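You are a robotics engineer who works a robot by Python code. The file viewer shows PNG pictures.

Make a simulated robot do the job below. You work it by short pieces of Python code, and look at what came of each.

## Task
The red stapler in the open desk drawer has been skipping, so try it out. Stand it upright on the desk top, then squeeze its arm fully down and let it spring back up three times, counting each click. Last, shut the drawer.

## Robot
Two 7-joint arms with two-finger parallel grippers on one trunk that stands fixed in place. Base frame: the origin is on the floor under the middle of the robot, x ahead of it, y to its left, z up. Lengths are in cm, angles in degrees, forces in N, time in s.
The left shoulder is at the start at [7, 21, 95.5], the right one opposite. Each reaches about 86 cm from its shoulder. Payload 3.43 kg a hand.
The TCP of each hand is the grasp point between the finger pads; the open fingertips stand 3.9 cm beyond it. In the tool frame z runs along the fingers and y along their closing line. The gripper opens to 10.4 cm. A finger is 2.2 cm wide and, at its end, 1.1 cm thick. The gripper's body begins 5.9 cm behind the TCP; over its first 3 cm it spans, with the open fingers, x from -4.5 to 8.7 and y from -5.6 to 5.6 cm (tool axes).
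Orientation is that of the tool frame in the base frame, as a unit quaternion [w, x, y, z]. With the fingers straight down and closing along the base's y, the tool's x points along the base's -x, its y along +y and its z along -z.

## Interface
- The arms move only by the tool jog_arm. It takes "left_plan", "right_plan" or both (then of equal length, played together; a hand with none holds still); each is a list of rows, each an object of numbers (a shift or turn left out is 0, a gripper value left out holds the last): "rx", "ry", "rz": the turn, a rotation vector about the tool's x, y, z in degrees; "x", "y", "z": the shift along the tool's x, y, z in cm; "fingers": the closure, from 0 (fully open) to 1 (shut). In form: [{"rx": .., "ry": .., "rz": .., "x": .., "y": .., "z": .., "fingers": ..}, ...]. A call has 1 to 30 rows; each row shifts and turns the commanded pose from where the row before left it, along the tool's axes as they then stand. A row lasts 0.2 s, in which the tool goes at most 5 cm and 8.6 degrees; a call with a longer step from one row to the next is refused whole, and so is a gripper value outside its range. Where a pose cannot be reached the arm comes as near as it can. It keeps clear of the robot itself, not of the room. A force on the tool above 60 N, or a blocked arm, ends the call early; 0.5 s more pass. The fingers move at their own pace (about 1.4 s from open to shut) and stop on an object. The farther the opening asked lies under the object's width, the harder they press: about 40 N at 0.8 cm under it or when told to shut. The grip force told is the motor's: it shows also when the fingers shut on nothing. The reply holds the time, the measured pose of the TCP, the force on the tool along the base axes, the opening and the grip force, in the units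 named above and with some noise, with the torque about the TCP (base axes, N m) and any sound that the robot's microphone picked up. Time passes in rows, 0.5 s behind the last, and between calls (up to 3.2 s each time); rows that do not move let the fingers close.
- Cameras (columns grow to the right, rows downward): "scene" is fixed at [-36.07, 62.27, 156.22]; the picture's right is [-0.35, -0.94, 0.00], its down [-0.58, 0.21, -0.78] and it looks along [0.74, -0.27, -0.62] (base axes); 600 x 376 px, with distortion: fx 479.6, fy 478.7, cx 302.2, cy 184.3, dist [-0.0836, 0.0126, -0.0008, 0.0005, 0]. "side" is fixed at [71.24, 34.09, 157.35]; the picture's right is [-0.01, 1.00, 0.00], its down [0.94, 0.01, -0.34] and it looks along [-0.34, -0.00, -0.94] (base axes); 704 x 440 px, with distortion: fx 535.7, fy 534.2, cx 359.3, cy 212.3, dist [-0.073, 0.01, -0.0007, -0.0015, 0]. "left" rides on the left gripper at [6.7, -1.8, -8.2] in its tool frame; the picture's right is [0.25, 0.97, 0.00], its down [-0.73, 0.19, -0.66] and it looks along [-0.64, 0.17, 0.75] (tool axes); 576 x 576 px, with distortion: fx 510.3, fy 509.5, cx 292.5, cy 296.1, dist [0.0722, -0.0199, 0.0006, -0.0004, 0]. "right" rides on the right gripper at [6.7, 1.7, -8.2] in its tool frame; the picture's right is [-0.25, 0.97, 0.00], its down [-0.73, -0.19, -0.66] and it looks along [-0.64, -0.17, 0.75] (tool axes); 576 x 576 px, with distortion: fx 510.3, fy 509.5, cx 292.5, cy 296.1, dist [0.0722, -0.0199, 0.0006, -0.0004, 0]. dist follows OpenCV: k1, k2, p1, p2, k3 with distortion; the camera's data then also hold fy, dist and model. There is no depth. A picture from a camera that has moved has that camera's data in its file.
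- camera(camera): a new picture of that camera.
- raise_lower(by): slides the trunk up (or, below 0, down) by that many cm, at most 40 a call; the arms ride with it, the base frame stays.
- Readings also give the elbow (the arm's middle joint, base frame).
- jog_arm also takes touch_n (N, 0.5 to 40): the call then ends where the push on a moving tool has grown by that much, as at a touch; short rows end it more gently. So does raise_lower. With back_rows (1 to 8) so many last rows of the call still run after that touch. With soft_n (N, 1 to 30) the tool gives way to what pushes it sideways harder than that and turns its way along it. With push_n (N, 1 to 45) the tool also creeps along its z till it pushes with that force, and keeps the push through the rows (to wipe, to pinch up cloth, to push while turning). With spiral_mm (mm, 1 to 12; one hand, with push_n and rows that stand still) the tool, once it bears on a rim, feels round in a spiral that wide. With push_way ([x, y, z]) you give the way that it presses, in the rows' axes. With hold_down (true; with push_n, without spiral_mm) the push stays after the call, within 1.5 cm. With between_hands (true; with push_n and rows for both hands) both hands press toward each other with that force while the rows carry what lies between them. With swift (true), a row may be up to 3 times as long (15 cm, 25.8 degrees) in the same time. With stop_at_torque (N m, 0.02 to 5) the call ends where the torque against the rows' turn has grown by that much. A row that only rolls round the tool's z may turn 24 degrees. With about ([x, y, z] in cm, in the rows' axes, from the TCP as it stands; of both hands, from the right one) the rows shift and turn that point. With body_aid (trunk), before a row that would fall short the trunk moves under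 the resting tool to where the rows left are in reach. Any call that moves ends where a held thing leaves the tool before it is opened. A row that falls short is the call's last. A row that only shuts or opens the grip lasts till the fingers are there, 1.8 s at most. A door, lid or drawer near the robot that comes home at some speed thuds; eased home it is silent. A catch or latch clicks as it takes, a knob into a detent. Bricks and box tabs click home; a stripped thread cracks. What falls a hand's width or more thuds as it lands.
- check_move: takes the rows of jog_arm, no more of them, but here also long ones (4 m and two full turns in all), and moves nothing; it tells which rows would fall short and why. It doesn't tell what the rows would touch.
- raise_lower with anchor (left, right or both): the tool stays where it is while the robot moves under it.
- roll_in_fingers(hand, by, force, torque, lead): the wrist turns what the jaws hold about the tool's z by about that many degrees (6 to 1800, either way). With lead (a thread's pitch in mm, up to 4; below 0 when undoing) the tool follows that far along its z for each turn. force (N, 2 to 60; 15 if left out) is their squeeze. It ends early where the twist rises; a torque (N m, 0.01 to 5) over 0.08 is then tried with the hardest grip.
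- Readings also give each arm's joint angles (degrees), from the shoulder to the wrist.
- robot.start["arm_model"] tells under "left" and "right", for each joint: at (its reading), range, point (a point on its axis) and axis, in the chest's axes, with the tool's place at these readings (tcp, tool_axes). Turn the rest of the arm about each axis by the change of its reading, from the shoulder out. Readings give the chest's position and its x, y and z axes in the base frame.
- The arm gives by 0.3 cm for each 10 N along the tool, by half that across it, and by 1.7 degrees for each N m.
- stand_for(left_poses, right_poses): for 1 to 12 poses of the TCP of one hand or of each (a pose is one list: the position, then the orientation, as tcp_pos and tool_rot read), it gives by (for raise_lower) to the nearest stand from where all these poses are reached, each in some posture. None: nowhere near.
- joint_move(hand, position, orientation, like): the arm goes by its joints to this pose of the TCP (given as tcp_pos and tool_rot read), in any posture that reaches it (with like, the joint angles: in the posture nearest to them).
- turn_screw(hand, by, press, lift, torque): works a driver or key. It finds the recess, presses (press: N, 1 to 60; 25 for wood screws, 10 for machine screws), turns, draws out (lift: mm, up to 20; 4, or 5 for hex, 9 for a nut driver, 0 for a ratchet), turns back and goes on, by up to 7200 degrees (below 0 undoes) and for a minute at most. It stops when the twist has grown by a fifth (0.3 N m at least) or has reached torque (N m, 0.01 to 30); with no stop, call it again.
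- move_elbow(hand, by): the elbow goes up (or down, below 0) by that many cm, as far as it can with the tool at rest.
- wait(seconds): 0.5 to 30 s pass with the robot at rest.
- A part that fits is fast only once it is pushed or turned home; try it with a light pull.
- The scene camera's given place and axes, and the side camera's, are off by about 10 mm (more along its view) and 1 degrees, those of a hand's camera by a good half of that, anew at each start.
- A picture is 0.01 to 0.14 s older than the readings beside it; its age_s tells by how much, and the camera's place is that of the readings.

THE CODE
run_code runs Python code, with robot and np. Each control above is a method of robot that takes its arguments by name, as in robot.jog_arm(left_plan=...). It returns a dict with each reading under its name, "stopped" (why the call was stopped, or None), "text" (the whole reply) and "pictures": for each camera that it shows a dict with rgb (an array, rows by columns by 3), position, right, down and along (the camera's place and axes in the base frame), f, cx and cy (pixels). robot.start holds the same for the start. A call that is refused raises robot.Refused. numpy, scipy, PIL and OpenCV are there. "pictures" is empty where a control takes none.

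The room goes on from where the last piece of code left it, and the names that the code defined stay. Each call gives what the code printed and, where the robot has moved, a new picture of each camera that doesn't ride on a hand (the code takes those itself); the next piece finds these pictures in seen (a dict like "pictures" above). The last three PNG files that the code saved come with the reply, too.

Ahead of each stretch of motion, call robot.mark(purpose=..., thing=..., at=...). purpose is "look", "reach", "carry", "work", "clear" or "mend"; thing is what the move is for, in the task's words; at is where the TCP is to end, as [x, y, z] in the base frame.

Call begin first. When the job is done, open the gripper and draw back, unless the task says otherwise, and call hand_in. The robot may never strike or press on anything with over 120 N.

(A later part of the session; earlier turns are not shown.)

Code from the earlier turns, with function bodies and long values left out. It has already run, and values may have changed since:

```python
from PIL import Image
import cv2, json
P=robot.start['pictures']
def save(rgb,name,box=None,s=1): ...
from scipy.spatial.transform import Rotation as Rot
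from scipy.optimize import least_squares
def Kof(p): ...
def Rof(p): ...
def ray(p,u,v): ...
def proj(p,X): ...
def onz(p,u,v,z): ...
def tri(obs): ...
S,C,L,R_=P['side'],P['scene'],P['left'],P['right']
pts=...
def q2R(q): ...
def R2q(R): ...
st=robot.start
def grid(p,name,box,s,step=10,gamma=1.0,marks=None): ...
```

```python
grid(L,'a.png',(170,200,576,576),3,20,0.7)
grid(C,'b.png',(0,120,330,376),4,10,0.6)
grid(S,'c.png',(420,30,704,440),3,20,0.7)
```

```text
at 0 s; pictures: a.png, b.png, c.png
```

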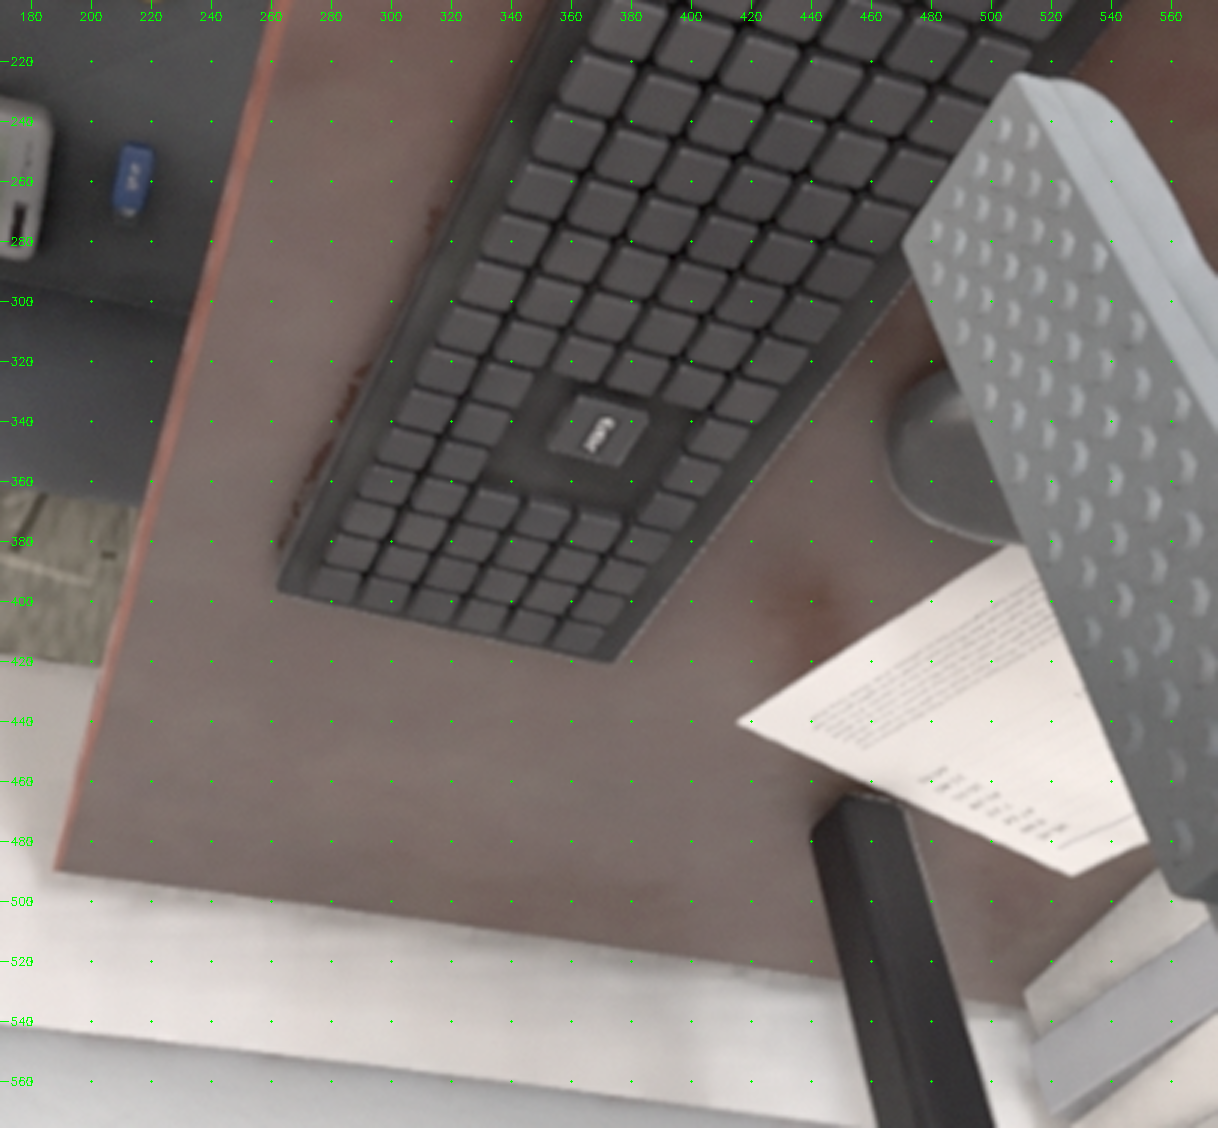

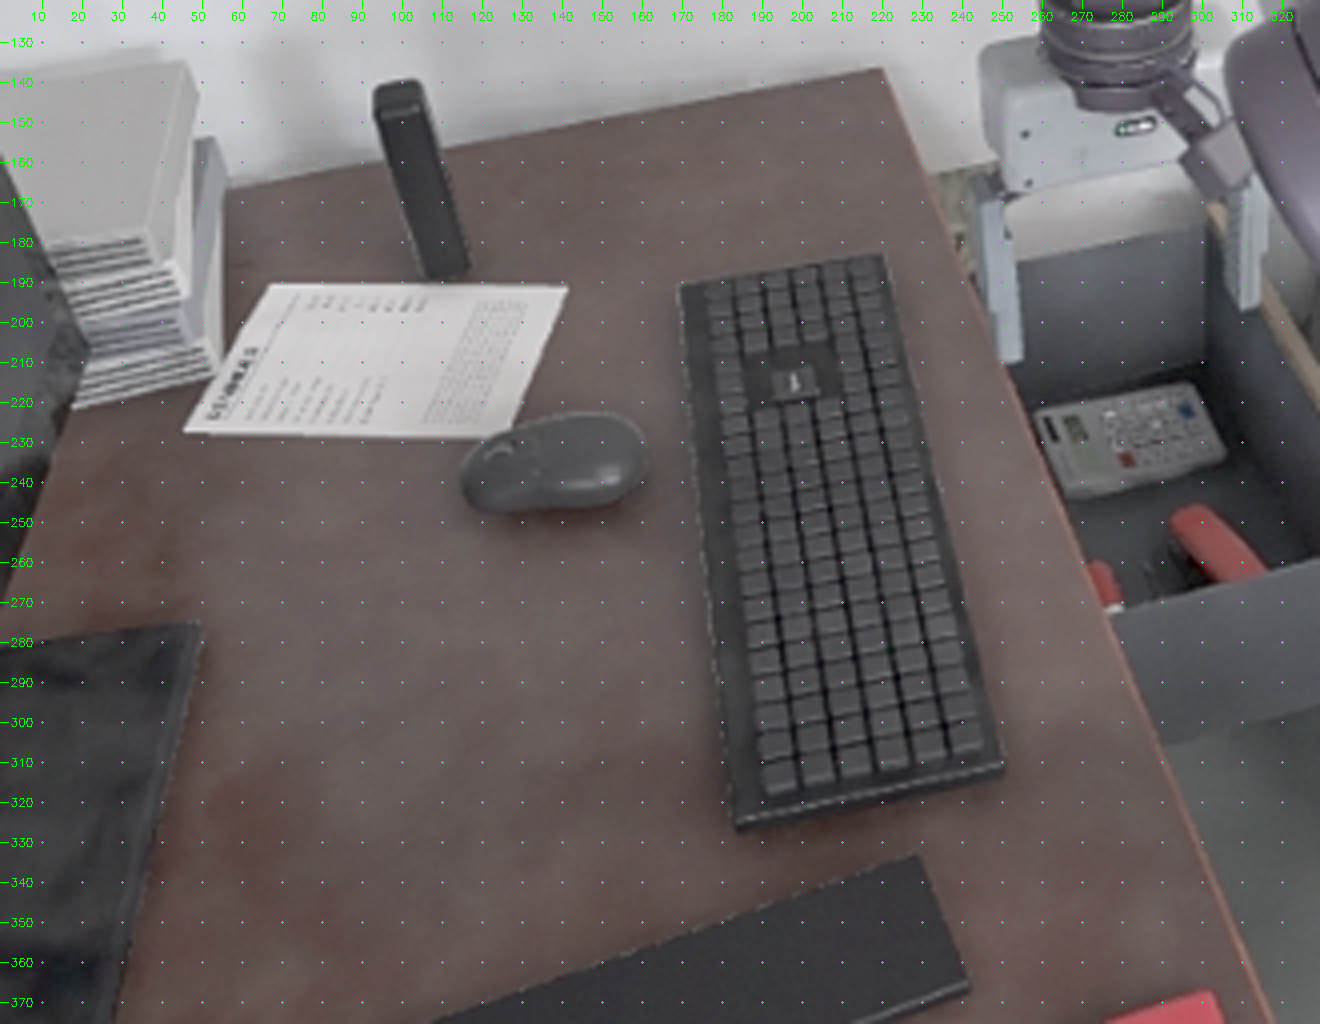

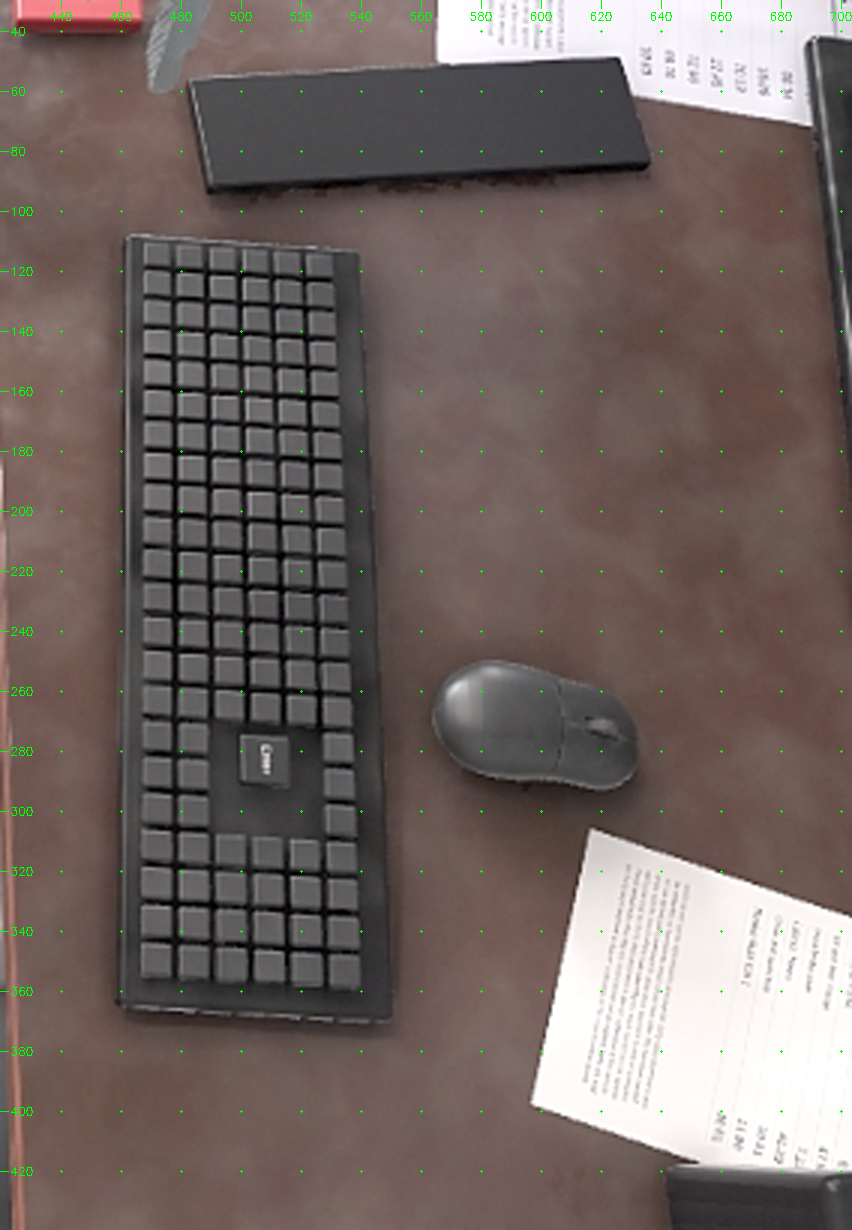

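```python
def ortho(R):
    u,s,vt=np.linalg.svd(R);return u@vt
def corr(p,d):
    R=ortho(Rof(p)); q=dict(p)
    q['position']=np.array(p['position'])+R.T@d[:3]
    R2=Rot.from_rotvec(np.radians(d[3:6])).as_matrix().T@R
    q['right'],q['down'],q['along']=R2; return q
views={'S':('side',S),'C':('scene',C),'L':('left',L),'R':('right',R_)}
obs={
'ftno':{'S':(272.6,254.6),'C':(353.8,252.6),'L':(0.8,72.6),'R':(437.6,20.3)},
'ftni':{'S':(279.6,254.6),'C':(349.4,253.2),'L':(14.6,76.3),'R':(452.5,15.8)},
'fbni':{'C':(345.6,293.5),'L':(72.5,27)},
'fbno':{'C':(350,292.6),'L':(61.5,23)},
'ftfi':{'C':(301,170.6),'R':(469.3,340)},
'wall_top_near':{'S':(281.5,261),'L':(23.5,80.5),'C':(347.5,255)},
'calc_red':{'S':(339.8,408.2),'C':(281.3,234.3),'L':(147.7,241.8),'R':(524,185.7)},
'calc_blue':{'S':(305.8,430.4),'C':(296.1,222),'L':(103.8,252),'R':(473,221)},
'kb_enter':{'S':(508,282.7),'C':(198.2,214.8),'L':(369.7,344.3)},
'kb_fl':{'S':(459.5,365),'C':(220.3,183.2),'L':(262,396.5)},
'kb_fr':{'S':(550,369.5),'C':(169,190.5),'L':(373.5,420.5)},
'kb_nl':{'S':(462,108),'C':(250.2,311)},
'kb_nr':{'S':(539.3,114),'C':(183.6,324.6)},
'paper1':{'S':(596.5,397.7),'C':(141.6,191.3),'L':(414.7,440)},
'paper3':{'C':(66.8,190.3),'L':(527,491.5)},
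'desk_far':{'C':(220.2,136.4),'L':(187.7,489.7)},
'usb':{'S':(393,414),'L':(213.8,258.3)},
'yellow_ring':{'S':(387,334),'L':(224.3,173.3)},
'pen_tip':{'S':(349.6,360),'L':(167,189.5)},
'pen_dot':{'S':(349.6,320),'L':(172.7,139.5),'R':(544.8,42.5)},
'blk':{'S':(488.5,91.5),'C':(229,333)},
'heater_btn':{'S':(55.3,298.3),'R':(115,314),'C':(439.7,161.3)},
}
def toolpt(s,hand,v): return np.array(s[hand+'_tcp_pos'])+q2R(s[hand+'_tool_rot'])@np.array(v,float)
fixed=[
(toolpt(st,'left',[1.1,-5.2,3.9]),{'L':(121.7,130.3),'C':(309.5,196.8)}),
(toolpt(st,'left',[-1.1,-5.2,3.9]),{'L':(120,203),'S':(390,59.3)}),
(toolpt(st,'left',[1.1,5.2,3.9]),{'L':(508.7,224),'C':(255.3,209.5)}),
(toolpt(st,'left',[-1.1,5.2,3.9]),{'L':(470.3,281.5),'S':(469.7,60.2)}),
(toolpt(st,'right',[1.1,-5.2,3.9]),{'R':(79,176.3),'C':(447.7,150.6)}),
(toolpt(st,'right',[-1.1,-5.2,3.9]),{'R':(120.5,243.5),'S':(115,129.5)}),
(toolpt(st,'right',[1.1,5.2,3.9]),{'R':(510.5,62.5)}),
(toolpt(st,'right',[-1.1,5.2,3.9]),{'R':(507.5,150),'S':(193.7,129)}),
]
cams=['side','scene','left','right']
def BA(verbose=True):
    names=list(obs)
    X0=np.array([tri([(views[c][1],*uv) for c,uv in obs[n].items()])[0] for n in names])
    def res(x):
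        D={c:x[6*i:6*i+6] for i,c in enumerate(cams)}
        V={k:corr(p,D[c]) for k,(c,p) in views.items()}
        X=x[24:].reshape(-1,3);r=[]
        for n,Xi in zip(names,X):
            for c,uv in obs[n].items(): r+=list((proj(V[c],Xi)[0]-uv)/(0.7 if c[0] in'SC' else 1.2))
        for Xi,o in fixed:
            for c,uv in o.items(): r+=list((proj(V[c],Xi)[0]-uv)/(1.0 if c[0] in'SC' else 3))
        for c in cams:
            s=1 if c in('side','scene') else .65
            r+=list(D[c]/(s*np.array([1,1,1.5,1,1,1])))
        return np.array(r)
    o=least_squares(res,np.r_[np.zeros(24),X0.ravel()],loss='soft_l1',f_scale=2)
    D={c:o.x[6*i:6*i+6] for i,c in enumerate(cams)}
    V={k:corr(p,D[c]) for k,(c,p) in views.items()}
    X=dict(zip(names,o.x[24:].reshape(-1,3)))
    if verbose:
        print(D,o.cost)
        for n in names: print(n,X[n],{c:np.round(proj(V[c],X[n])[0]-uv,1).tolist() for c,uv in obs[n].items()})
        for Xi,ob in fixed: print(Xi,{c:np.round(proj(V[c],Xi)[0]-uv,1).tolist() for c,uv in ob.items()})
    return D,V,X
D,V,X=BA()
for k,o in {'st_front':{'S':(330.3,363),'C':(297,246.3),'L':(135,198)},'st_rear':{'S':(320.8,293),'R':(503,21)},
 'handle_near':{'S':(260.5,326.5),'R':(406,129)},'handle_far':{'S':(256.5,409.5),'R':(417,239.5)},'heater':{'S':(214,265),'R':(385,181)}}.items():
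    print(k,tri([(V[c],*uv) for c,uv in o.items()]))
```

```text
{'side': array([-0.71,  0.42, -0.48, -0.8 ,  0.19,  0.14]), 'scene': array([ 0.45,  0.07, -0.42, -0.27, -0.36, -0.73]), 'left': array([-0.84, -0.49, -0.43, -0.35, -0.12, -0.42]), 'right': array([-0.02,  0.68,  1.02,  0.18, -0.07,  0.2 ])} 10.8256937592966
ftno [45.64 16.98 58.15] {'S': [0.3, 0.3], 'C': [0.0, -0.2], 'L': [-0.3, -0.2], 'R': [-0.1, -0.2]}
ftni [45.64 18.24 58.19] {'S': [-0.2, 0.2], 'C': [0.3, 0.2], 'L': [-0.1, 0.1], 'R': [0.4, -0.2]}
fbni [45.71 18.17 40.37] {'C': [0.1, -0.0], 'L': [0.1, 0.0]}
fbno [45.69 16.81 40.22] {'C': [-0.2, 0.1], 'L': [-0.2, -0.0]}
ftfi [86.47 18.29 58.06] {'C': [-0.0, -0.1], 'R': [-0.0, -0.1]}
wall_top_near [46.48 18.46 56.73] {'S': [-0.1, -0.0], 'L': [0.1, 0.0], 'C': [-0.1, 0.0]}
calc_red [73.81 29.72 43.17] {'S': [-0.0, -0.1], 'C': [-0.2, -0.2], 'L': [0.2, -0.1], 'R': [-0.3, 0.1]}
calc_blue [78.14 22.96 42.79] {'S': [0.1, -0.1], 'C': [-0.1, 0.1], 'L': [0.1, 0.2], 'R': [-0.4, 0.2]}
kb_enter [54.78 56.63 76.25] {'S': [0.1, -0.1], 'C': [-0.2, 0.0], 'L': [-0.4, -0.1]}
kb_fl [67.1  48.6  75.03] {'S': [0.0, -0.0], 'C': [-0.3, -0.2], 'L': [-0.3, -0.3]}
kb_fr [67.92 62.24 75.2 ] {'S': [-0.1, 0.1], 'C': [0.3, 0.5], 'L': [0.4, 0.7]}
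kb_nl [23.28 51.58 75.18] {'S': [0.1, 0.0], 'C': [0.1, -0.0]}
kb_nr [24.34 65.18 75.24] {'S': [-0.4, -0.1], 'C': [-0.5, -0.1]}
paper1 [72.13 69.51 73.78] {'S': [-0.2, 0.0], 'C': [-0.1, -0.0], 'L': [0.4, 0.1]}
paper3 [79.38 89.39 73.74] {'C': [0.0, 0.1], 'L': [-0.0, 0.1]}
desk_far [91.85 43.47 73.96] {'C': [0.1, -0.1], 'L': [0.1, -0.1]}
usb [74.97 40.5  42.34] {'S': [-0.2, -0.0], 'L': [0.5, 0.2]}
yellow_ring [58.83 39.46 42.77] {'S': [-0.1, -0.0], 'L': [0.2, 0.0]}
pen_tip [64.17 31.6  42.06] {'S': [-0.0, -0.0], 'L': [0.1, 0.0]}
pen_dot [55.86 31.58 42.36] {'S': [0.2, 0.1], 'L': [-0.5, -0.2], 'R': [0.2, -0.0]}
blk [19.67 56.76 74.89] {'S': [0.6, 0.1], 'C': [0.7, 0.0]}
heater_btn [ 57.29 -14.99  74.06] {'S': [0.2, 0.0], 'R': [0.1, 0.3], 'C': [0.5, 0.1]}
[27.52 37.51 98.56] {'L': [1.4, -1.8], 'C': [-0.1, 0.1]}
[29.72 37.51 98.56] {'L': [-0.1, 1.9], 'S': [0.6, -0.4]}
[27.52 47.91 98.52] {'L': [-0.5, -0.9], 'C': [0.3, -0.4]}
[29.72 47.91 98.52] {'L': [-1.1, 0.5], 'S': [-0.1, -0.4]}
[36.19  1.13 95.29] {'R': [0.3, -1.7], 'C': [-0.8, 0.1]}
[38.39  1.13 95.29] {'R': [0.8, 0.9], 'S': [0.2, -0.1]}
[36.19 11.53 95.25] {'R': [-1.0, -1.7]}
[38.39 11.53 95.25] {'R': [-0.2, 3.6], 'S': [-1.1, 0.3]}
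st_front (array([64.91, 27.52, 45.19]), [array([-1. , -0.4]), array([-1.1,  0.2]), array([-1.1,  0. ])])
st_rear (array([50.84, 25.59, 46.87]), [array([ 0.1, -0.1]), array([-0.3,  0.3])])
handle_near (array([58.23, 14.14, 50.19]), [array([ 0.8, -0.4]), array([-1.3,  1.1])])
handle_far (array([74.07, 14.05, 49.83]), [array([ 0., -0.]), array([-0.,  0.])])
heater (array([51.22,  9.82, 72.66]), [array([ 0., -0.]), array([-0.1,  0.1])])
at 0 s; pictures: none, as the robot has not moved
```

```python
R0=np.array([[-1,0,0],[0,1,0],[0,0,-1.]])
def ori(yaw=0,pitch=0,roll=0):
    # pitch>0: fingers lean forward (along yaw heading)
    return Rot.from_euler('z',yaw,degrees=True).as_matrix()@Rot.from_euler('y',-pitch,degrees=True).as_matrix()@R0@Rot.from_euler('z',roll,degrees=True).as_matrix()
print(ori(0,45)[:,2])
def pose(p,R): return [float(a) for a in p]+R2q(R)
def row(p0,Ra,p1,Rb,**kw):
    d=Ra.T@(np.array(p1,float)-p0); r=np.degrees(Rot.from_matrix(Ra.T@Rb).as_rotvec())
    return dict(x=float(d[0]),y=float(d[1]),z=float(d[2]),rx=float(r[0]),ry=float(r[1]),rz=float(r[2]),**kw)
Sv,Cv=V['S'],V['C']
for z in(30,32,34,66): print('lower handle',onz(Sv,416.5,291,z),onz(Sv,418.5,359,z))
print('desk edge',onz(Sv,412,60,73.8),onz(Sv,420,270,73.8),onz(Sv,426,430,73.8))
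print('mouse',onz(Sv,565,268,75.5),onz(Sv,585,250,75.5),onz(Sv,632,278,75.5))
print('black',onz(Sv,636,85,75),onz(Sv,483,56,75),'pad',onz(Sv,689,43,75),onz(Cv,49,275,75))
for z in (46,47,48): print('stapler',onz(Sv,320.6,293,z),onz(Sv,330.3,363,z),onz(Sv,315.5,328,z),onz(Sv,334,325.5,z))
poses=[pose([58,26.6,46],ori(8)),pose([31,71,78.3],ori(8)),pose([31,71,88],ori(8)),pose([49,15,57],ori(20,45)),pose([49,49,56],ori(50,60))]
for p in poses: print(robot.stand_for(left_poses=[p])['text'])
print(robot.stand_for(left_poses=poses))
p0=np.array(st['left_tcp_pos']);Ra=q2R(st['left_tool_rot'])
r=robot.check_move(left_plan=[row(p0,Ra,[57,27,75],ori(8)),row(np.array([57,27,75]),ori(8),[58,26.6,46],ori(8))])
print(r)
```

```text
[ 0.71  0.   -0.71]
lower handle [47.13 47.4  30.  ] [63.15 47.4  30.  ]
lower handle [47.52 47.18 32.  ] [63.28 47.18 32.  ]
lower handle [47.9  46.96 34.  ] [63.42 46.96 34.  ]
lower handle [54.09 43.45 66.  ] [65.59 43.45 66.  ]
desk edge [12.31 43.22 73.8 ] [52.18 43.25 73.8 ] [76.38 43.42 73.8 ]
mouse [52.29 66.23 75.5 ] [49.33 69.89 75.5 ] [53.98 77.01 75.5 ]
black [17.82 84.3  75.  ] [12.11 56.26 75.  ] pad [ 8.07 96.84 75.  ] [47.02 92.   75.  ]
stapler [50.69 25.46 46.  ] [65.04 27.78 46.  ] [58.01 24.59 46.  ] [57.48 28.39 46.  ]
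stapler [50.88 25.53 47.  ] [65.1  27.83 47.  ] [58.13 24.67 47.  ] [57.61 28.44 47.  ]
stapler [51.07 25.6  48.  ] [65.16 27.88 48.  ] [58.25 24.75 48.  ] [57.73 28.48 48.  ]
by: -20.0
by: 0.0
by: 10.0
by: 0.0
by: 0.0
{'stopped': None, 'text': 'by: 0.0', 'by': 0.0, 'pictures': {}}
{'stopped': None, 'text': 'left hand would fall short: row 1, 2 (row 1: joint 1, 2 at its end (1 is at the shoulder); short by 0.9 cm and 0.0 degrees; another posture of the arm reaches the last pose; with body_aid the robot looks for a place from which the rows are in reach)', 'left hand would fall short': 'row 1, 2 (row 1: joint 1, 2 at its end (1 is at the shoulder); short by 0.9 cm and 0.0 degrees; another posture of the arm reaches the last pose; with body_aid the robot looks for a place from which the rows are in reach)', 'pictures': {}}
at 0 s; pictures: scene, side
```

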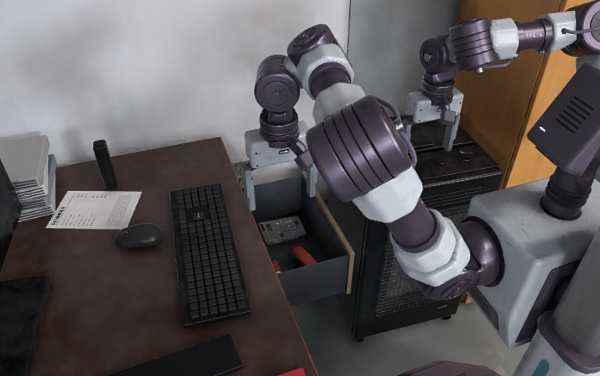

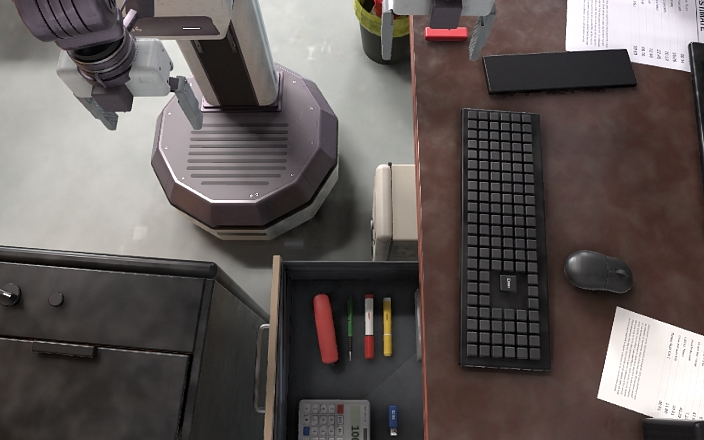

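```python
AM=st['arm_model']
CH=np.array(st['chest position']);CA=np.array(st['chest axes']).T
def fk(q,hand='left',dz=0,full=False):
    m=AM[hand];Rr=np.eye(3);t=np.zeros(3);pts=[]
    for i in range(7):
        a=np.array(m['axis'][i]);a/=np.linalg.norm(a);p=np.array(m['point'][i])
        pts.append(Rr@p+t)
        Ri=Rot.from_rotvec(a*np.radians(q[i]-m['at'][i])).as_matrix()
        t=t+Rr@(p-Ri@p);Rr=Rr@Ri
    w=lambda v:CH+np.array([0,0,dz])+CA@v
    T=w(Rr@np.array(m['tcp'])+t);Rt=CA@Rr@np.array(m['tool_axes']).T
    return (T,Rt,[w(p) for p in pts]) if full else (T,Rt)
print(fk(st['left_joint angles'],full=True))
def ik(p,Rt,q0,hand='left',dz=0,w=1e-3):
    rg=np.array(AM[hand]['range'])
    def f(q):
        T,Rq=fk(q,hand,dz);return np.r_[T-p,np.degrees(Rot.from_matrix(Rt.T@Rq).as_rotvec())*.3,w*(q-q0)]
    o=least_squares(f,np.clip(q0,rg[:,0]+.01,rg[:,1]-.01),bounds=(rg[:,0],rg[:,1]),max_nfev=60)
    return o.x,np.linalg.norm(o.fun[:6])
rg=np.array(AM['left']['range']);rng=np.random.default_rng(0)
def sols(p,Rt,dz,n=14):
    out=[]
    for i in range(n):
        q,e=ik(np.array(p,float),Rt,rng.uniform(rg[:,0],rg[:,1]),dz=dz)
        if e<.1: out.append(q)
    return sorted(out,key=lambda q:q[0])
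for nm,p,Rt,dz in[('pick',[58,26.6,46],ori(9),-10),('place',[31,71,78.3],ori(9),-10)]:
    print(nm)
    for q in sols(p,Rt,dz,24): print(np.round(q),fk(q,dz=dz,full=True)[2][3])
def onx(p,u,v,x):
    o,d=ray(p,u,v); return o+d*(x-o[0])/d[0]
def ony(p,u,v,y):
    o,d=ray(p,u,v); return o+d*(y-o[1])/d[1]
print('pedestal',onx(V['L'],279,92,45.3),onx(V['L'],294,30,45.3))
```

```text
(array([ 28.41,  42.58, 102.56]), array([[-1.,  0.,  0.],
       [ 0.,  1.,  0.],
       [-0.,  0., -1.]]), [array([ 7.05, 13.88, 95.45]), array([ 7.05, 20.95, 95.46]), array([  5.27,  26.8 , 104.18]), array([  4.07,  40.29, 125.25]), array([ 26.23,  36.49, 126.51]), array([ 28.38,  42.56, 122.51]), array([ 28.39,  42.56, 117.01])])
pick
[  36.    9.  -11.   75.   37. -113.  -21.] [30.04 25.77 58.65]
[  39.   -3.   28.   72.  -51. -115.   36.] [31.49 20.7  59.51]
[ 72.  30. -79.  59. -84. -14. 126.] [37.96 36.15 76.3 ]
[  98.   23. -143.   73.  -43.   19.  155.] [40.5  33.07 87.48]
[  99.   -8.  147.   75.   37.   22. -153.] [42.39 17.53 88.52]
place
[-27. 141. -64.  69.  23.  64. 140.] [ 20.2   45.24 107.99]
[-26. 125. -12.  47. -84.  51.  63.] [ 18.54  50.27 102.15]
[-26. 141. -62.  70.  16.  64. 135.] [ 19.71  45.25 108.25]
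[-24. 127. -18.  52. -76.  54.  70.] [ 17.96  49.81 103.3 ]
[-23. 128. -21.  54. -73.  56.  73.] [ 17.75  49.57 103.82]
[-21. 138. -48.  70. -21.  64. 110.] [ 17.79  46.33 108.07]
[-20. 137. -43.  68. -31.  63. 104.] [ 17.46  46.85 107.62]
[-20. 133. -35.  64. -49.  61.  91.] [ 17.22  47.94 106.4 ]
[-20. 134. -36.  65. -47.  61.  93.] [ 17.22  47.81 106.56]
[-20. 134. -37.  65. -44.  62.  95.] [ 17.24  47.64 106.78]
[147.  40. 107.  64.  49.  61. 158.] [ 21.68  45.82 106.37]
[148.  39. 109.  65.  44.  62. 155.] [ 21.42  45.64 106.76]
[150.  39. 111.  67.  37.  63. 149.] [ 21.01  45.43 107.27]
[157.  40. 125.  71.  -2.  64. 124.] [ 18.72  45.55 108.45]
pedestal [45.3  44.31 43.37] [45.3  46.16 13.26]
at 0 s; pictures: none, as the robot has not moved
```

```python
_m=AM['left'];_A=np.array(_m['axis']);_A/=np.linalg.norm(_A,axis=1)[:,None];_P=np.array(_m['point']);_at=np.array(_m['at'])
_K=[np.array([[0,-a[2],a[1]],[a[2],0,-a[0]],[-a[1],a[0],0]]) for a in _A];_K2=[k@k for k in _K]
_T=np.array(_m['tcp']);_TA=ortho(np.array(_m['tool_axes']).T)
def fkj(q,dz=0):
    Rr=CA.copy();t=CH+np.array([0,0,dz]);pts=[];ax=[]
    th=np.radians(q-_at)
    for i in range(7):
        pts.append(Rr@_P[i]+t);ax.append(Rr@_A[i])
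        Ri=np.eye(3)+np.sin(th[i])*_K[i]+(1-np.cos(th[i]))*_K2[i]
        t=t+Rr@(_P[i]-Ri@_P[i]);Rr=Rr@Ri
    T=Rr@_T+t;pts=np.array(pts);ax=np.array(ax)
    J=np.vstack([np.cross(ax,T-pts).T,ax.T*20])
    return T,Rr@_TA,pts,J
def ik2(p,Rt,q0,dz=0,it=60,cen=0.):
    q=np.array(q0,float)
    for k in range(it):
        T,Rq,pts,J=fkj(q,dz)
        e=np.r_[p-T,20*Rot.from_matrix(Rt@Rq.T).as_rotvec()]
        n=np.linalg.norm(e)
        if n<.01 and (cen==0 or k>6): break
        if n>10:e*=10/n
        W=np.ones(7)
        for _ in range(2):
            Jw=J*W;Ji=Jw.T@np.linalg.inv(Jw@Jw.T+1.0*np.eye(6));dq=np.degrees(Ji@e)
            if cen and k<5:
                g=np.clip(1-(q-rg[:,0])/30,0,1)**2-np.clip(1-(rg[:,1]-q)/30,0,1)**2
                dq+=cen*W*((np.eye(7)-Ji@Jw)@g)
            bad=((q+dq)<rg[:,0])|((q+dq)>rg[:,1])
            if not bad.any():break
            W=np.where(bad,0,W)
        q=np.clip(q+dq,rg[:,0],rg[:,1])
    return q,n
def marg(q): return np.min(np.minimum(q-rg[:,0],rg[:,1]-q))
def best(p,Rt,dz,n=120):
    out={}
    for i in range(n):
        q,e=ik2(np.array(p,float),Rt,rng.uniform(rg[:,0],rg[:,1]),dz)
        if e<.1:
            for _ in range(3): q,e=ik2(np.array(p,float),Rt,q,dz,cen=8)
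            key=('F' if q[1]>90 else 'A' if q[2]<0 else 'B','+' if q[5]>0 else '-')
            if e<.1 and (key not in out or marg(q)>marg(out[key])): out[key]=q
    return out
for nm,p,Rt,dz in[('pick',[58,26.6,46],ori(9),-10),('pick',[58,26.6,46],ori(9),-5),('pick',[58,26.6,46],ori(9),-18),('above',[57,26.6,72],ori(9),0),('above',[57,26.6,72],ori(9),-8),
   ('place',[31,71,78.3],ori(9),-8),('place',[31,71,78.3],ori(50),-8),('push0',[49,15,57],ori(20,45),-8),('push1',[49,42,56],ori(45,55),-8)]:
    print(nm,dz)
    for k,q in sorted(best(p,Rt,dz,80).items()): print('  ',k,np.round(q),round(marg(q)),fkj(q,dz)[2][3])
```

```text
pick -10
   ('A', '+') [  89.   28. -120.   69.  -61.   10.  142.] 23 [39.55 35.45 83.57]
   ('A', '-') [  34.    5.   -1.   77.   13. -112.   -6.] 3 [29.32 24.28 57.82]
   ('B', '+') [  94.  -13.  131.   71.   52.   15. -143.] 10 [42.2  15.05 85.66]
   ('B', '-') [  34.    3.    6.   78.   -1. -112.    3.] 3 [29.29 23.33 57.71]
pick -5
   ('A', '+') [  83.   26. -121.   62.  -57.   10.  140.] 26 [39.75 34.02 84.98]
   ('A', '-') [  76.   28. -103.   57.  -67.   -0.  130.] 17 [38.83 34.75 82.08]
   ('B', '+') [  86.  -12.  129.   64.   52.   13. -139.] 11 [42.08 15.98 86.14]
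   ('B', '-') [  32.    3.    7.   71.   -5. -103.    6.] 12 [28.42 23.23 62.02]
pick -18
   ('A', '+') [ 102.   29. -126.   77.  -63.   16.  147.] 21 [38.92 36.18 82.2 ]
   ('B', '+') [ 104.  -15.  132.   79.   55.   20. -147.] 8 [41.4  14.14 84.08]
above 0
   ('A', '+') [ 113.   30. -129.   84.  -65.   23.  151.] 18 [ 37.1   36.73 106.31]
   ('B', '+') [ 115.  -16.  132.   85.   57.   27. -150.] 7 [ 39.43  13.44 108.3 ]
above -8
   ('A', '+') [ 123.   28. -132.   83.  -69.   32.  149.] 15 [ 35.29  35.53 103.57]
   ('B', '+') [ 124.  -15.  133.   85.   60.   36. -148.] 8 [ 37.09  14.08 105.35]
place -8
   ('B', '+') [147.  39. 110.  68.  41.  59. 151.] 21 [ 21.94  45.73 108.29]
   ('F', '+') [-20. 128. -25.  60. -64.  54.  81.] 19 [ 16.77  49.79 106.01]
place -8
   ('B', '+') [ 140.   41.  102.   60.   64.   54. -151.] 20 [ 23.37  46.62 106.02]
   ('F', '+') [-20. 128. -25.  60. -64.  54. 122.] 19 [ 16.78  49.82 105.97]
push0 -8
   ('A', '-') [  32.   30.  -57.  127.   -1. -108.   76.] 7 [25.53 36.69 61.35]
push1 -8
   ('A', '-') [ 36.  64. -73. 121.  33. -92.  77.] 23 [18.45 51.66 73.41]
   ('B', '-') [ 17. -10.  16. 119.  71. -54. -60.] 13 [20.26 15.6  54.79]
at 0 s; pictures: none, as the robot has not moved
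```

```python
for dz in (5,12,20,28):
  for p in ([33,71,78.3],[33,71,86]):
    print(p,dz)
    for k,q in sorted(best(p,ori(9),dz,50).items()): print('  ',k,np.round(q),round(marg(q)),fkj(q,dz)[2][3])
q0=np.array(st['left_joint angles'])
for tgt in ([57,26.6,72],[54,27,80],[50,28,86]):
    qa,e=ik2(np.array(tgt,float),ori(9),[113,30,-129,84,-65,23,151],0,cen=5)
    print(tgt,np.round(qa),e)
    for s in np.linspace(0,1,9):
        T,Rq,pts,J=fkj(q0+(qa-q0)*s);print('   ',T,Rq[:,2],pts[3])
```

```text
[33, 71, 78.3] 5
   ('B', '+') [133.  46. 124.  71.  28.  46. 144.] 23 [ 24.81  48.24 114.94]
   ('F', '+') [-30. 118. -17.  66. -51.  41.  93.] 29 [ 17.43  52.82 112.58]
[33, 71, 86] 5
   ('B', '+') [147.  43. 125.  71.  12.  56. 134.] 22 [ 21.8   46.98 119.82]
   ('F', '+') [-26. 123. -17.  61. -62.  48.  85.] 22 [ 17.64  51.29 115.88]
[33, 71, 78.3] 12
   ('A', '+') [ 111.   78. -129.   50.  -78.   15.   70.] 6 [ 16.68  55.23 109.09]
   ('B', '+') [118.  49. 127.  66.  39.  38. 153.] 19 [ 27.02  49.19 116.03]
   ('F', '+') [-42. 114. -12.  65. -41.  37.  98.] 24 [ 18.4   53.71 115.75]
[33, 71, 86] 12
   ('B', '+') [127.  44. 116.  67.  46.  43. 157.] 15 [ 26.54  47.74 120.6 ]
   ('F', '+') [-30. 121. -24.  68. -43.  44.  99.] 26 [ 17.92  52.08 121.01]
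[33, 71, 78.3] 20
   ('A', '+') [  90.   76. -125.   49.  -62.   22.   77.] 22 [ 18.19  54.77 113.73]
   ('A', '-') [ 56.  73. -59.  32. -81.  -3.  56.] 3 [ 18.6   54.14 109.51]
   ('B', '+') [100.  52. 136.  56.  44.  32. 160.] 11 [ 27.52  50.1  116.68]
   ('B', '-') [  31.   45.   29.   46.   67. -107. -107.] 8 [21.84 47.13 96.31]
   ('F', '+') [-64. 117. -14.  63. -12.  38. 118.] 2 [ 22.05  53.03 119.53]
[33, 71, 86] 20
   ('A', '+') [ 111.   78. -130.   50.  -77.   16.   71.] 7 [ 16.7   55.22 117.08]
   ('B', '+') [116.  48. 126.  65.  42.  37. 155.] 17 [ 27.34  49.14 123.44]
   ('F', '+') [-43. 111.  -6.  63. -48.  35.  94.] 23 [ 17.91  54.13 122.65]
[33, 71, 78.3] 28
   ('A', '+') [  62.   67. -107.   33.  -55.   28.   75.] 29 [ 21.22  52.55 115.02]
   ('B', '+') [  63.   56.  145.   19.   64.   24. -169.] 2 [ 22.31  51.4  112.95]
   ('B', '-') [  37.   40.   49.   33.   54.  -82. -105.] 30 [ 24.29  45.52 104.23]
[33, 71, 86] 28
   ('A', '+') [  90.   76. -126.   49.  -61.   23.   78.] 21 [ 18.28  54.73 121.62]
   ('B', '+') [ 99.  52. 136.  56.  44.  32. 160.] 11 [ 27.48  50.14 124.42]
   ('B', '-') [  34.   45.   29.   42.   71. -105. -112.] 10 [ 22.62  47.17 105.  ]
   ('F', '+') [-65. 115.  -9.  62. -18.  37. 113.] 1 [ 21.46  53.36 126.99]
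[57, 26.6, 72] [ 113.   30. -129.   84.  -66.   23.  150.] 3.159823332888678e-08
    [ 28.41  42.58 102.56] [ 0.  0. -1.] [  4.07  40.29 125.25]
    [27.02 48.7  96.6 ] [ 0.14 -0.23 -0.96] [  0.17  47.74 117.94]
    [28.28 50.66 88.09] [ 0.21 -0.43 -0.88] [  0.07  53.12 109.13]
    [32.23 48.18 79.63] [ 0.2  -0.59 -0.78] [  3.93  56.04 100.87]
    [37.56 42.31 73.15] [ 0.11 -0.68 -0.73] [10.92 56.38 95.  ]
    [42.72 35.15 69.24] [-0.02 -0.67 -0.74] [19.47 54.25 92.72]
    [47.17 29.11 67.57] [-0.12 -0.56 -0.82] [27.72 49.96 94.34]
    [51.6  26.09 68.09] [-0.13 -0.32 -0.94] [33.99 43.97 99.25]
    [57.  26.6 72. ] [ 0. -0. -1.] [ 37.11  36.78 106.23]
[54, 27, 80] [ 125.   33. -128.   92.  -71.   28.  152.] 3.449478306558621e-08
    [ 28.41  42.58 102.56] [ 0.  0. -1.] [  4.07  40.29 125.25]
    [26.42 48.25 96.95] [ 0.14 -0.23 -0.96] [ -0.46  47.6  117.91]
    [27.48 49.67 89.07] [ 0.21 -0.45 -0.87] [ -0.85  52.94 109.06]
    [31.48 46.83 81.7 ] [ 0.19 -0.61 -0.77] [  3.03  55.93 100.99]
    [36.85 40.9  76.65] [ 0.1  -0.7  -0.71] [10.16 56.46 95.71]
    [41.91 33.98 74.23] [-0.03 -0.69 -0.72] [18.72 54.61 94.43]
    [46.05 28.36 73.87] [-0.13 -0.57 -0.81] [26.61 50.68 97.32]
    [49.84 25.84 75.41] [-0.12 -0.33 -0.94] [ 32.    45.08 103.54]
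    [54. 27. 80.] [ 0. -0. -1.] [ 33.71  38.27 111.54]
[50, 28, 86] [ 135.   36. -129.   99.  -76.   33.  154.] 4.5120441377052655e-08
    [ 28.41  42.58 102.56] [ 0.  0. -1.] [  4.07  40.29 125.25]
    [25.83 47.85 97.27] [ 0.14 -0.24 -0.96] [ -1.04  47.42 117.91]
    [26.6  48.85 89.93] [ 0.21 -0.45 -0.87] [ -1.77  52.7  109.05]
    [30.46 45.78 83.43] [ 0.19 -0.62 -0.76] [  2.    55.78 101.13]
    [35.63 39.95 79.5 ] [ 0.09 -0.71 -0.69] [ 9.1  56.53 96.29]
    [40.36 33.41 78.2 ] [-0.04 -0.7  -0.71] [17.49 55.03 95.76]
    [44.01 28.32 78.79] [-0.13 -0.57 -0.81] [24.86 51.54 99.58]
    [47.07 26.33 81.05] [-0.12 -0.32 -0.94] [ 29.3   46.44 106.66]
    [50. 28. 86.] [ 0. -0. -1.] [ 29.67  40.12 115.23]
at 0 s; pictures: none, as the robot has not moved
```

```python
hp=np.array([[sx*1.1,sy*6.3,3.9] for sx in(1,-1) for sy in(1,-1)]+[[8.7,-3,-6],[8.7,0,-6],[0,7,-5],[0,-7,-5]])
for tgt in ([47,25.5,88],[48,25.5,90],[47,25,92]):
    qa=np.array([135,36,-129,99,-76,33,154.])
    for _ in range(4): qa,e=ik2(np.array(tgt,float),ori(9),qa,0,cen=5)
    print(tgt,np.round(qa),e)
    for s in np.linspace(0,1,13):
        T,Rq,pts,J=fkj(q0+(qa-q0)*s);H=T+hp@Rq.T
        dd=np.hypot(np.clip(43.2-H[:,1],0,None),np.clip(H[:,2]-73.8,0,None)).min()
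        dk=np.hypot(np.clip(50-H[:,1],0,None),np.clip(H[:,2]-76.3,0,None)).min()
        print('   ',T,round(dd,1),round(dk,1))
print(ik2(np.array([58,26.6,46.]),ori(9),[83,26,-121,62,-57,10,140],0,cen=5))
```

```text
[47, 25.5, 88] [ 141.   35. -131.  107.  -72.   36.  162.] 2.631064568490651e-07
    [ 28.41  42.58 102.56] 24.9 22.4
    [26.22 46.28 99.28] 20.4 17.9
    [25.56 48.   94.73] 14.9 12.4
    [26.6  47.68 89.9 ] 9.5 7.0
    [29.05 45.5  85.69] 4.8 3.0
    [32.28 41.87 82.65] 1.6 5.0
    [35.62 37.36 80.94] 4.5 5.4
    [38.53 32.64 80.38] 5.5 9.4
    [40.82 28.4  80.62] 8.6 13.5
    [42.57 25.24 81.38] 12.1 17.0
    [44.07 23.6  82.64] 15.3 19.7
    [45.55 23.7  84.68] 15.2 21.2
    [47.  25.5 88. ] 15.3 19.7
[48, 25.5, 90] [ 143.   33. -132.  103.  -72.   40.  159.] 1.3997496991727572e-07
    [ 28.41  42.58 102.56] 24.9 22.4
    [26.27 46.31 99.33] 20.4 17.9
    [25.69 48.04 94.81] 14.9 12.4
    [26.85 47.72 90.01] 9.5 7.0
    [29.45 45.5  85.86] 4.9 3.3
    [32.83 41.81 82.93] 1.8 5.0
    [36.29 37.23 81.36] 4.9 5.6
    [39.3  32.45 80.96] 5.8 9.7
    [41.65 28.18 81.37] 9.1 13.9
    [43.47 25.04 82.33] 12.8 17.4
    [45.04 23.45 83.82] 16.1 20.2
    [46.58 23.63 86.2 ] 15.9 21.5
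    [48.  25.5 90. ] 16.7 20.6
[47, 25, 92] [ 146.   32. -132.  104.  -73.   42.  159.] 1.5582903346022016e-07
    [ 28.41  42.58 102.56] 24.9 22.4
    [26.21 46.22 99.38] 20.5 18.0
    [25.63 47.84 94.92] 15.0 12.5
    [26.84 47.39 90.25] 9.7 7.2
    [29.48 45.06 86.3 ] 5.3 3.9
    [32.88 41.27 83.62] 2.5 5.5
    [36.31 36.63 82.33] 5.7 6.5
    [39.22 31.83 82.2 ] 7.1 10.6
    [41.44 27.56 82.85] 10.5 14.9
    [43.09 24.44 83.98] 14.3 18.6
    [44.49 22.9  85.62] 17.2 21.6
    [45.83 23.11 88.11] 17.3 22.5
    [47. 25. 92.] 18.5 22.0
(array([  76.83,   21.93, -122.39,   52.35,  -52.37,   11.25,  136.86]), np.float64(9.27010586412898e-08))
at 0 s; pictures: none, as the robot has not moved
```

```python
def show(r):
    for k in ('stopped','time_s','left_tcp_pos','left_tool_rot','left_contact_force','left_torque','left_opening','left_grip_force','left_joint angles','left_elbow','chest position'):
        print(k,r.get(k))
    for k in r:
        if k not in st: print('>>',k,r[k])
robot.mark(purpose='reach',thing='red stapler',at=[58,26.6,46])
try:
    r=robot.joint_move(hand='left',position=[48,25.5,90],orientation=R2q(ori(9)),like=[143,33,-132,103,-72,40,159])
    show(r); r1=r
    c1=robot.camera(camera='left'); L1=c1['pictures']['left']
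    grid(L1,'a.png',(0,0,576,576),2,40,0.75)
except robot.Refused as e: print('refused',e)
```

```text
stopped None
time_s 5.6
left_tcp_pos [47.97, 25.63, 90.05]
left_tool_rot [0.001, -0.076, 0.997, -0.001]
left_contact_force [0.0, -0.1, 0.0]
left_torque [0.03, -0.02, 0.03]
left_opening 10.4
left_grip_force 0.0
left_joint angles [143.3, 32.8, -131.6, 103.6, -72.6, 39.4, 159.2]
left_elbow [27.45, 38.24, 119.15]
chest position [0.25, 0.2, 95.55]
at 6 s; pictures: scene, side, a.png
```

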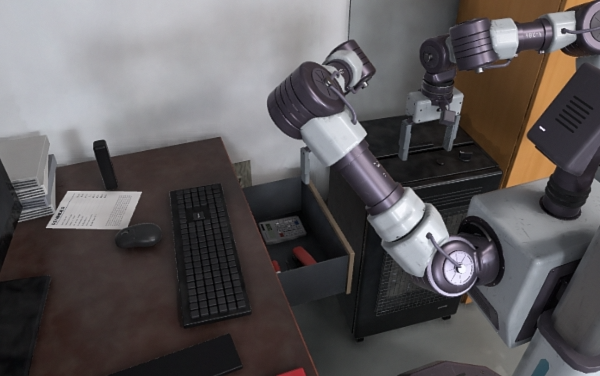

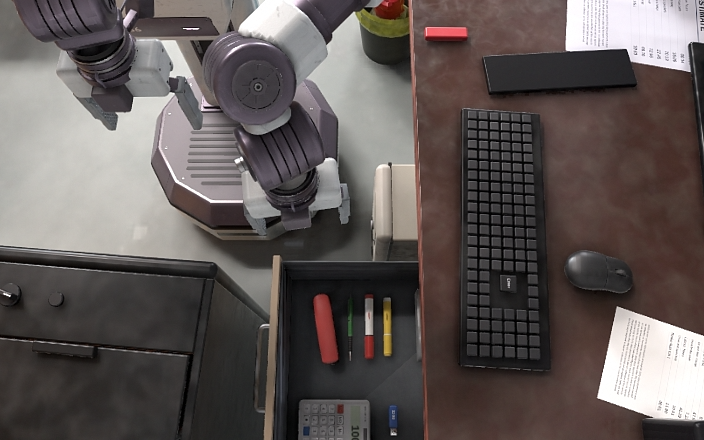

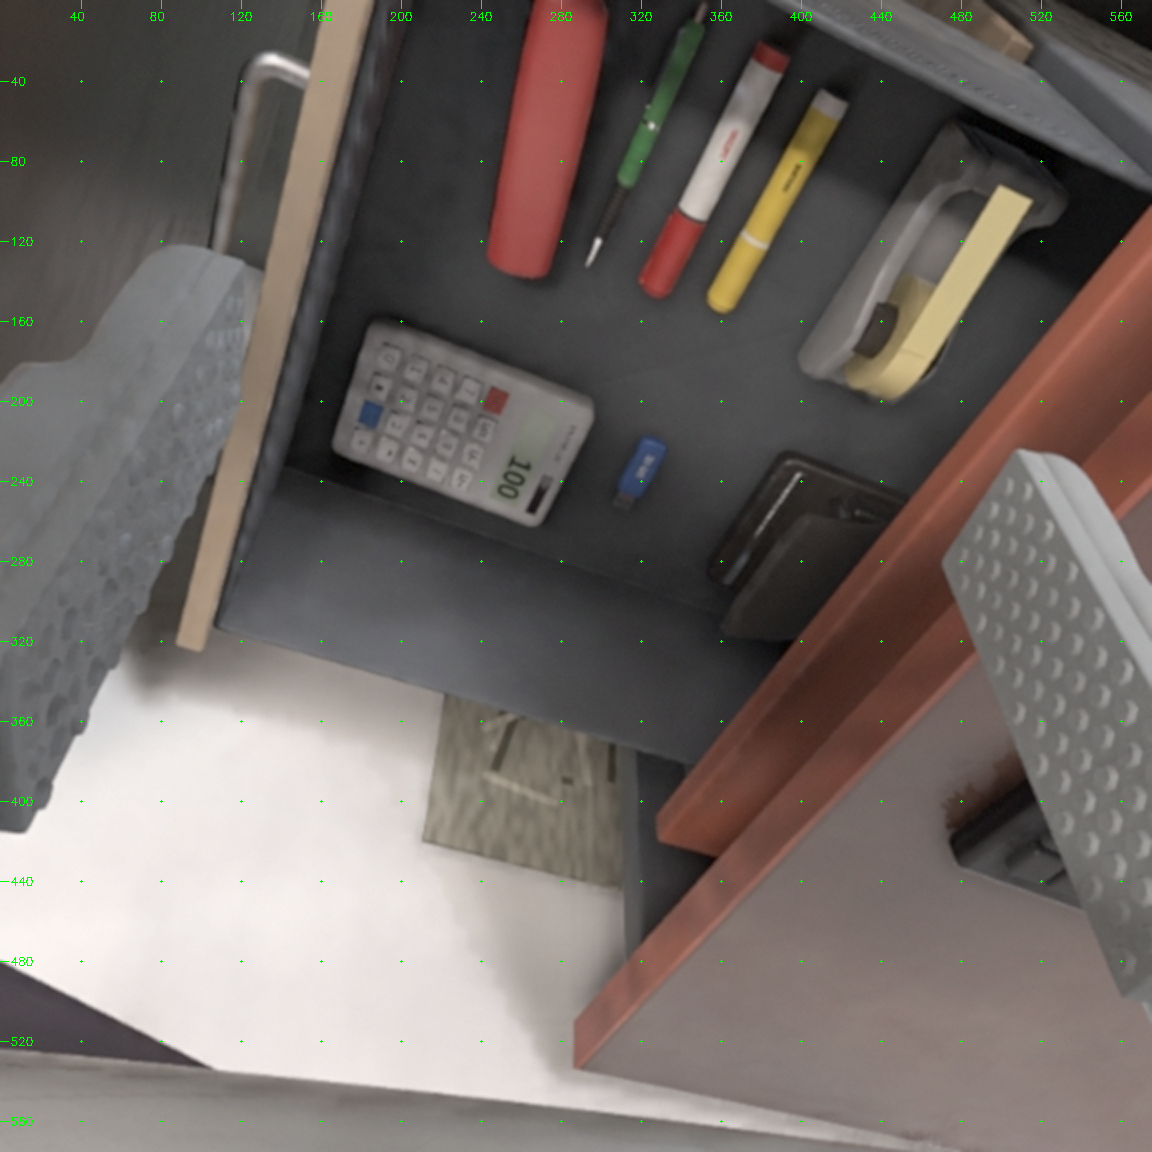

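```python
views['L1']=('left',L1)
for k,uv in {'calc_red':(247.3,200),'calc_blue':(184.8,206.3),'usb':(321,232.5),'yellow_ring':(377,120),'pen_tip':(293,132.7),'pen_dot':(325,62),'ftfi':(100.3,325)}.items(): obs[k]['L1']=uv
obs['desk_far']['L1']=(287.5,534.5)
obs['ftfo']={'R':(459.8,341.3),'L1':(88,322)}
obs['wallpic']={'L':(140.5,413),'L1':(210.3,419.7)}
D,V,X=BA()
Sv,Cv=V['S'],V['C']
for k,o in {'st_front':{'S':(330.3,363),'C':(297,246.3),'L':(135,198),'L1':(257.5,137)},'st_rear':{'S':(320.8,293),'R':(503,21)}}.items():
    print(k,tri([(V[c],*uv) for c,uv in o.items()]))
for z in(45,46,47):
    print(z,[onz(V['L1'],u,v,z) for u,v in[(257,40),(298,40),(246,112),(277,115)]])
    print(z,[onz(Sv,u,v,z) for u,v in[(313,310),(331,310),(319.5,350),(337.5,350)]])
print('lower front',onx(V['L1'],509,30,45.65),onz(V['L1'],509,30,40),onz(V['L1'],516,22,40))
print('apron',[onx(V['L1'],328,v,x) for v in(409,420) for x in (88,91.8)])
```

```text
{'side': array([-0.67, -0.02, -0.61, -1.18,  0.14,  0.24]), 'scene': array([ 0.43,  0.13, -0.69, -0.23, -0.34, -0.69]), 'left': array([-0.83, -0.5 , -0.42, -0.41, -0.19, -0.38]), 'right': array([ 0.04,  0.64,  1.02,  0.02, -0.31,  0.17])} 12.983168994711178
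ftno [45.8  16.85 57.89] {'S': [0.3, 0.2], 'C': [-0.0, -0.2], 'L': [-0.3, -0.1], 'R': [-0.1, -0.2]}
ftni [45.8  18.12 57.93] {'S': [-0.2, 0.2], 'C': [0.3, 0.2], 'L': [-0.1, 0.2], 'R': [0.4, -0.1]}
fbni [45.85 18.07 40.13] {'C': [0.1, -0.0], 'L': [0.1, 0.0]}
fbno [45.82 16.71 39.98] {'C': [-0.2, 0.1], 'L': [-0.2, -0.0]}
ftfi [86.88 18.08 57.79] {'C': [0.0, -0.1], 'R': [-0.1, -0.1], 'L1': [0.1, 0.1]}
wall_top_near [46.66 18.33 56.45] {'S': [-0.1, -0.1], 'L': [0.1, 0.1], 'C': [-0.1, 0.1]}
calc_red [74.23 29.56 42.73] {'S': [-0.1, -0.0], 'C': [-0.1, -0.1], 'L': [-0.0, -0.1], 'R': [-0.2, 0.1], 'L1': [0.3, 0.1]}
calc_blue [78.58 22.74 42.34] {'S': [0.0, -0.1], 'C': [0.0, 0.2], 'L': [-0.1, 0.0], 'R': [-0.4, 0.1], 'L1': [0.3, 0.4]}
kb_enter [54.94 56.65 76.15] {'S': [0.1, -0.1], 'C': [-0.2, 0.0], 'L': [-0.5, -0.1]}
kb_fl [67.29 48.59 74.95] {'S': [0.0, -0.0], 'C': [-0.3, -0.2], 'L': [-0.3, -0.3]}
kb_fr [68.13 62.27 75.12] {'S': [-0.1, 0.1], 'C': [0.3, 0.5], 'L': [0.4, 0.7]}
kb_nl [23.4  51.6  74.96] {'S': [0.0, 0.0], 'C': [0.0, -0.0]}
kb_nr [24.48 65.25 75.  ] {'S': [-0.3, -0.1], 'C': [-0.4, -0.0]}
paper1 [72.37 69.57 73.68] {'S': [-0.2, 0.0], 'C': [-0.1, -0.0], 'L': [0.4, 0.1]}
paper3 [79.69 89.52 73.64] {'C': [0.0, 0.1], 'L': [-0.0, 0.1]}
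desk_far [92.59 43.38 73.75] {'C': [-0.1, -0.5], 'L': [-0.4, 0.5], 'L1': [0.4, -0.8]}
usb [75.43 40.39 41.84] {'S': [-0.4, 0.1], 'L': [0.2, -0.1], 'L1': [0.6, 0.1]}
yellow_ring [59.17 39.39 42.22] {'S': [-0.1, 0.1], 'L': [-0.0, -0.3], 'L1': [0.2, 0.2]}
pen_tip [64.52 31.48 41.55] {'S': [-0.0, -0.0], 'L': [-0.0, -0.3], 'L1': [-0.0, 0.2]}
pen_dot [56.15 31.47 41.84] {'S': [0.2, 0.1], 'L': [-0.6, -0.5], 'R': [0.1, -0.2], 'L1': [-0.0, 0.4]}
blk [19.8  56.8  74.63] {'S': [0.6, 0.1], 'C': [0.7, 0.0]}
heater_btn [ 57.38 -15.2   74.04] {'S': [0.2, 0.1], 'R': [0.1, 0.2], 'C': [0.6, -0.0]}
ftfo [86.63 16.8  58.04] {'R': [0.0, 0.3], 'L1': [0.1, -0.2]}
wallpic [95.89 33.88 60.09] {'L': [0.0, -0.1], 'L1': [-0.0, 0.1]}
[27.52 37.51 98.56] {'L': [0.8, -1.8], 'C': [-0.2, 0.1]}
[29.72 37.51 98.56] {'L': [-0.5, 1.9], 'S': [0.5, -0.7]}
[27.52 47.91 98.52] {'L': [-0.2, -1.2], 'C': [0.4, -0.4]}
[29.72 47.91 98.52] {'L': [-0.9, 0.4], 'S': [-0.2, -0.8]}
[36.19  1.13 95.29] {'R': [0.2, -1.5], 'C': [-1.3, 0.2]}
[38.39  1.13 95.29] {'R': [0.9, 0.9], 'S': [0.5, 0.2]}
[36.19 11.53 95.25] {'R': [-1.0, -1.9]}
[38.39 11.53 95.25] {'R': [-0.0, 3.6], 'S': [-0.8, 0.4]}
st_front (array([65.19, 27.44, 44.89]), [array([-0.7, -0.7]), array([-1.2,  0.3]), array([-0.9,  0.1]), array([-1.2,  0.1])])
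st_rear (array([51.09, 25.46, 46.44]), [array([ 0.1, -0.1]), array([-0.3,  0.3])])
45 [array([56.14, 24.11, 45.  ]), array([54.56, 27.69, 45.  ]), array([63.03, 25.48, 45.  ]), array([62.  , 28.58, 45.  ])]
45 [array([54.47, 23.77, 45.  ]), array([54.46, 27.56, 45.  ]), array([62.73, 25.34, 45.  ]), array([62.72, 29.04, 45.  ])]
46 [array([55.86, 24.07, 46.  ]), array([54.31, 27.58, 46.  ]), array([62.62, 25.41, 46.  ]), array([61.61, 28.45, 46.  ])]
46 [array([54.62, 23.86, 46.  ]), array([54.61, 27.61, 46.  ]), array([62.81, 25.41, 46.  ]), array([62.8 , 29.08, 46.  ])]
47 [array([55.58, 24.03, 47.  ]), array([54.06, 27.47, 47.  ]), array([62.21, 25.34, 47.  ]), array([61.22, 28.32, 47.  ])]
47 [array([54.77, 23.94, 47.  ]), array([54.76, 27.66, 47.  ]), array([62.89, 25.48, 47.  ]), array([62.88, 29.12, 47.  ])]
lower front [45.65 43.32 49.82] [46.54 47.68 40.  ] [45.69 47.84 40.  ]
apron [array([88.  , 46.6 , 59.93]), array([91.8 , 48.62, 56.82]), array([88.  , 46.52, 61.56]), array([91.8 , 48.53, 58.58])]
at 6 s; pictures: none, as the robot has not moved
```

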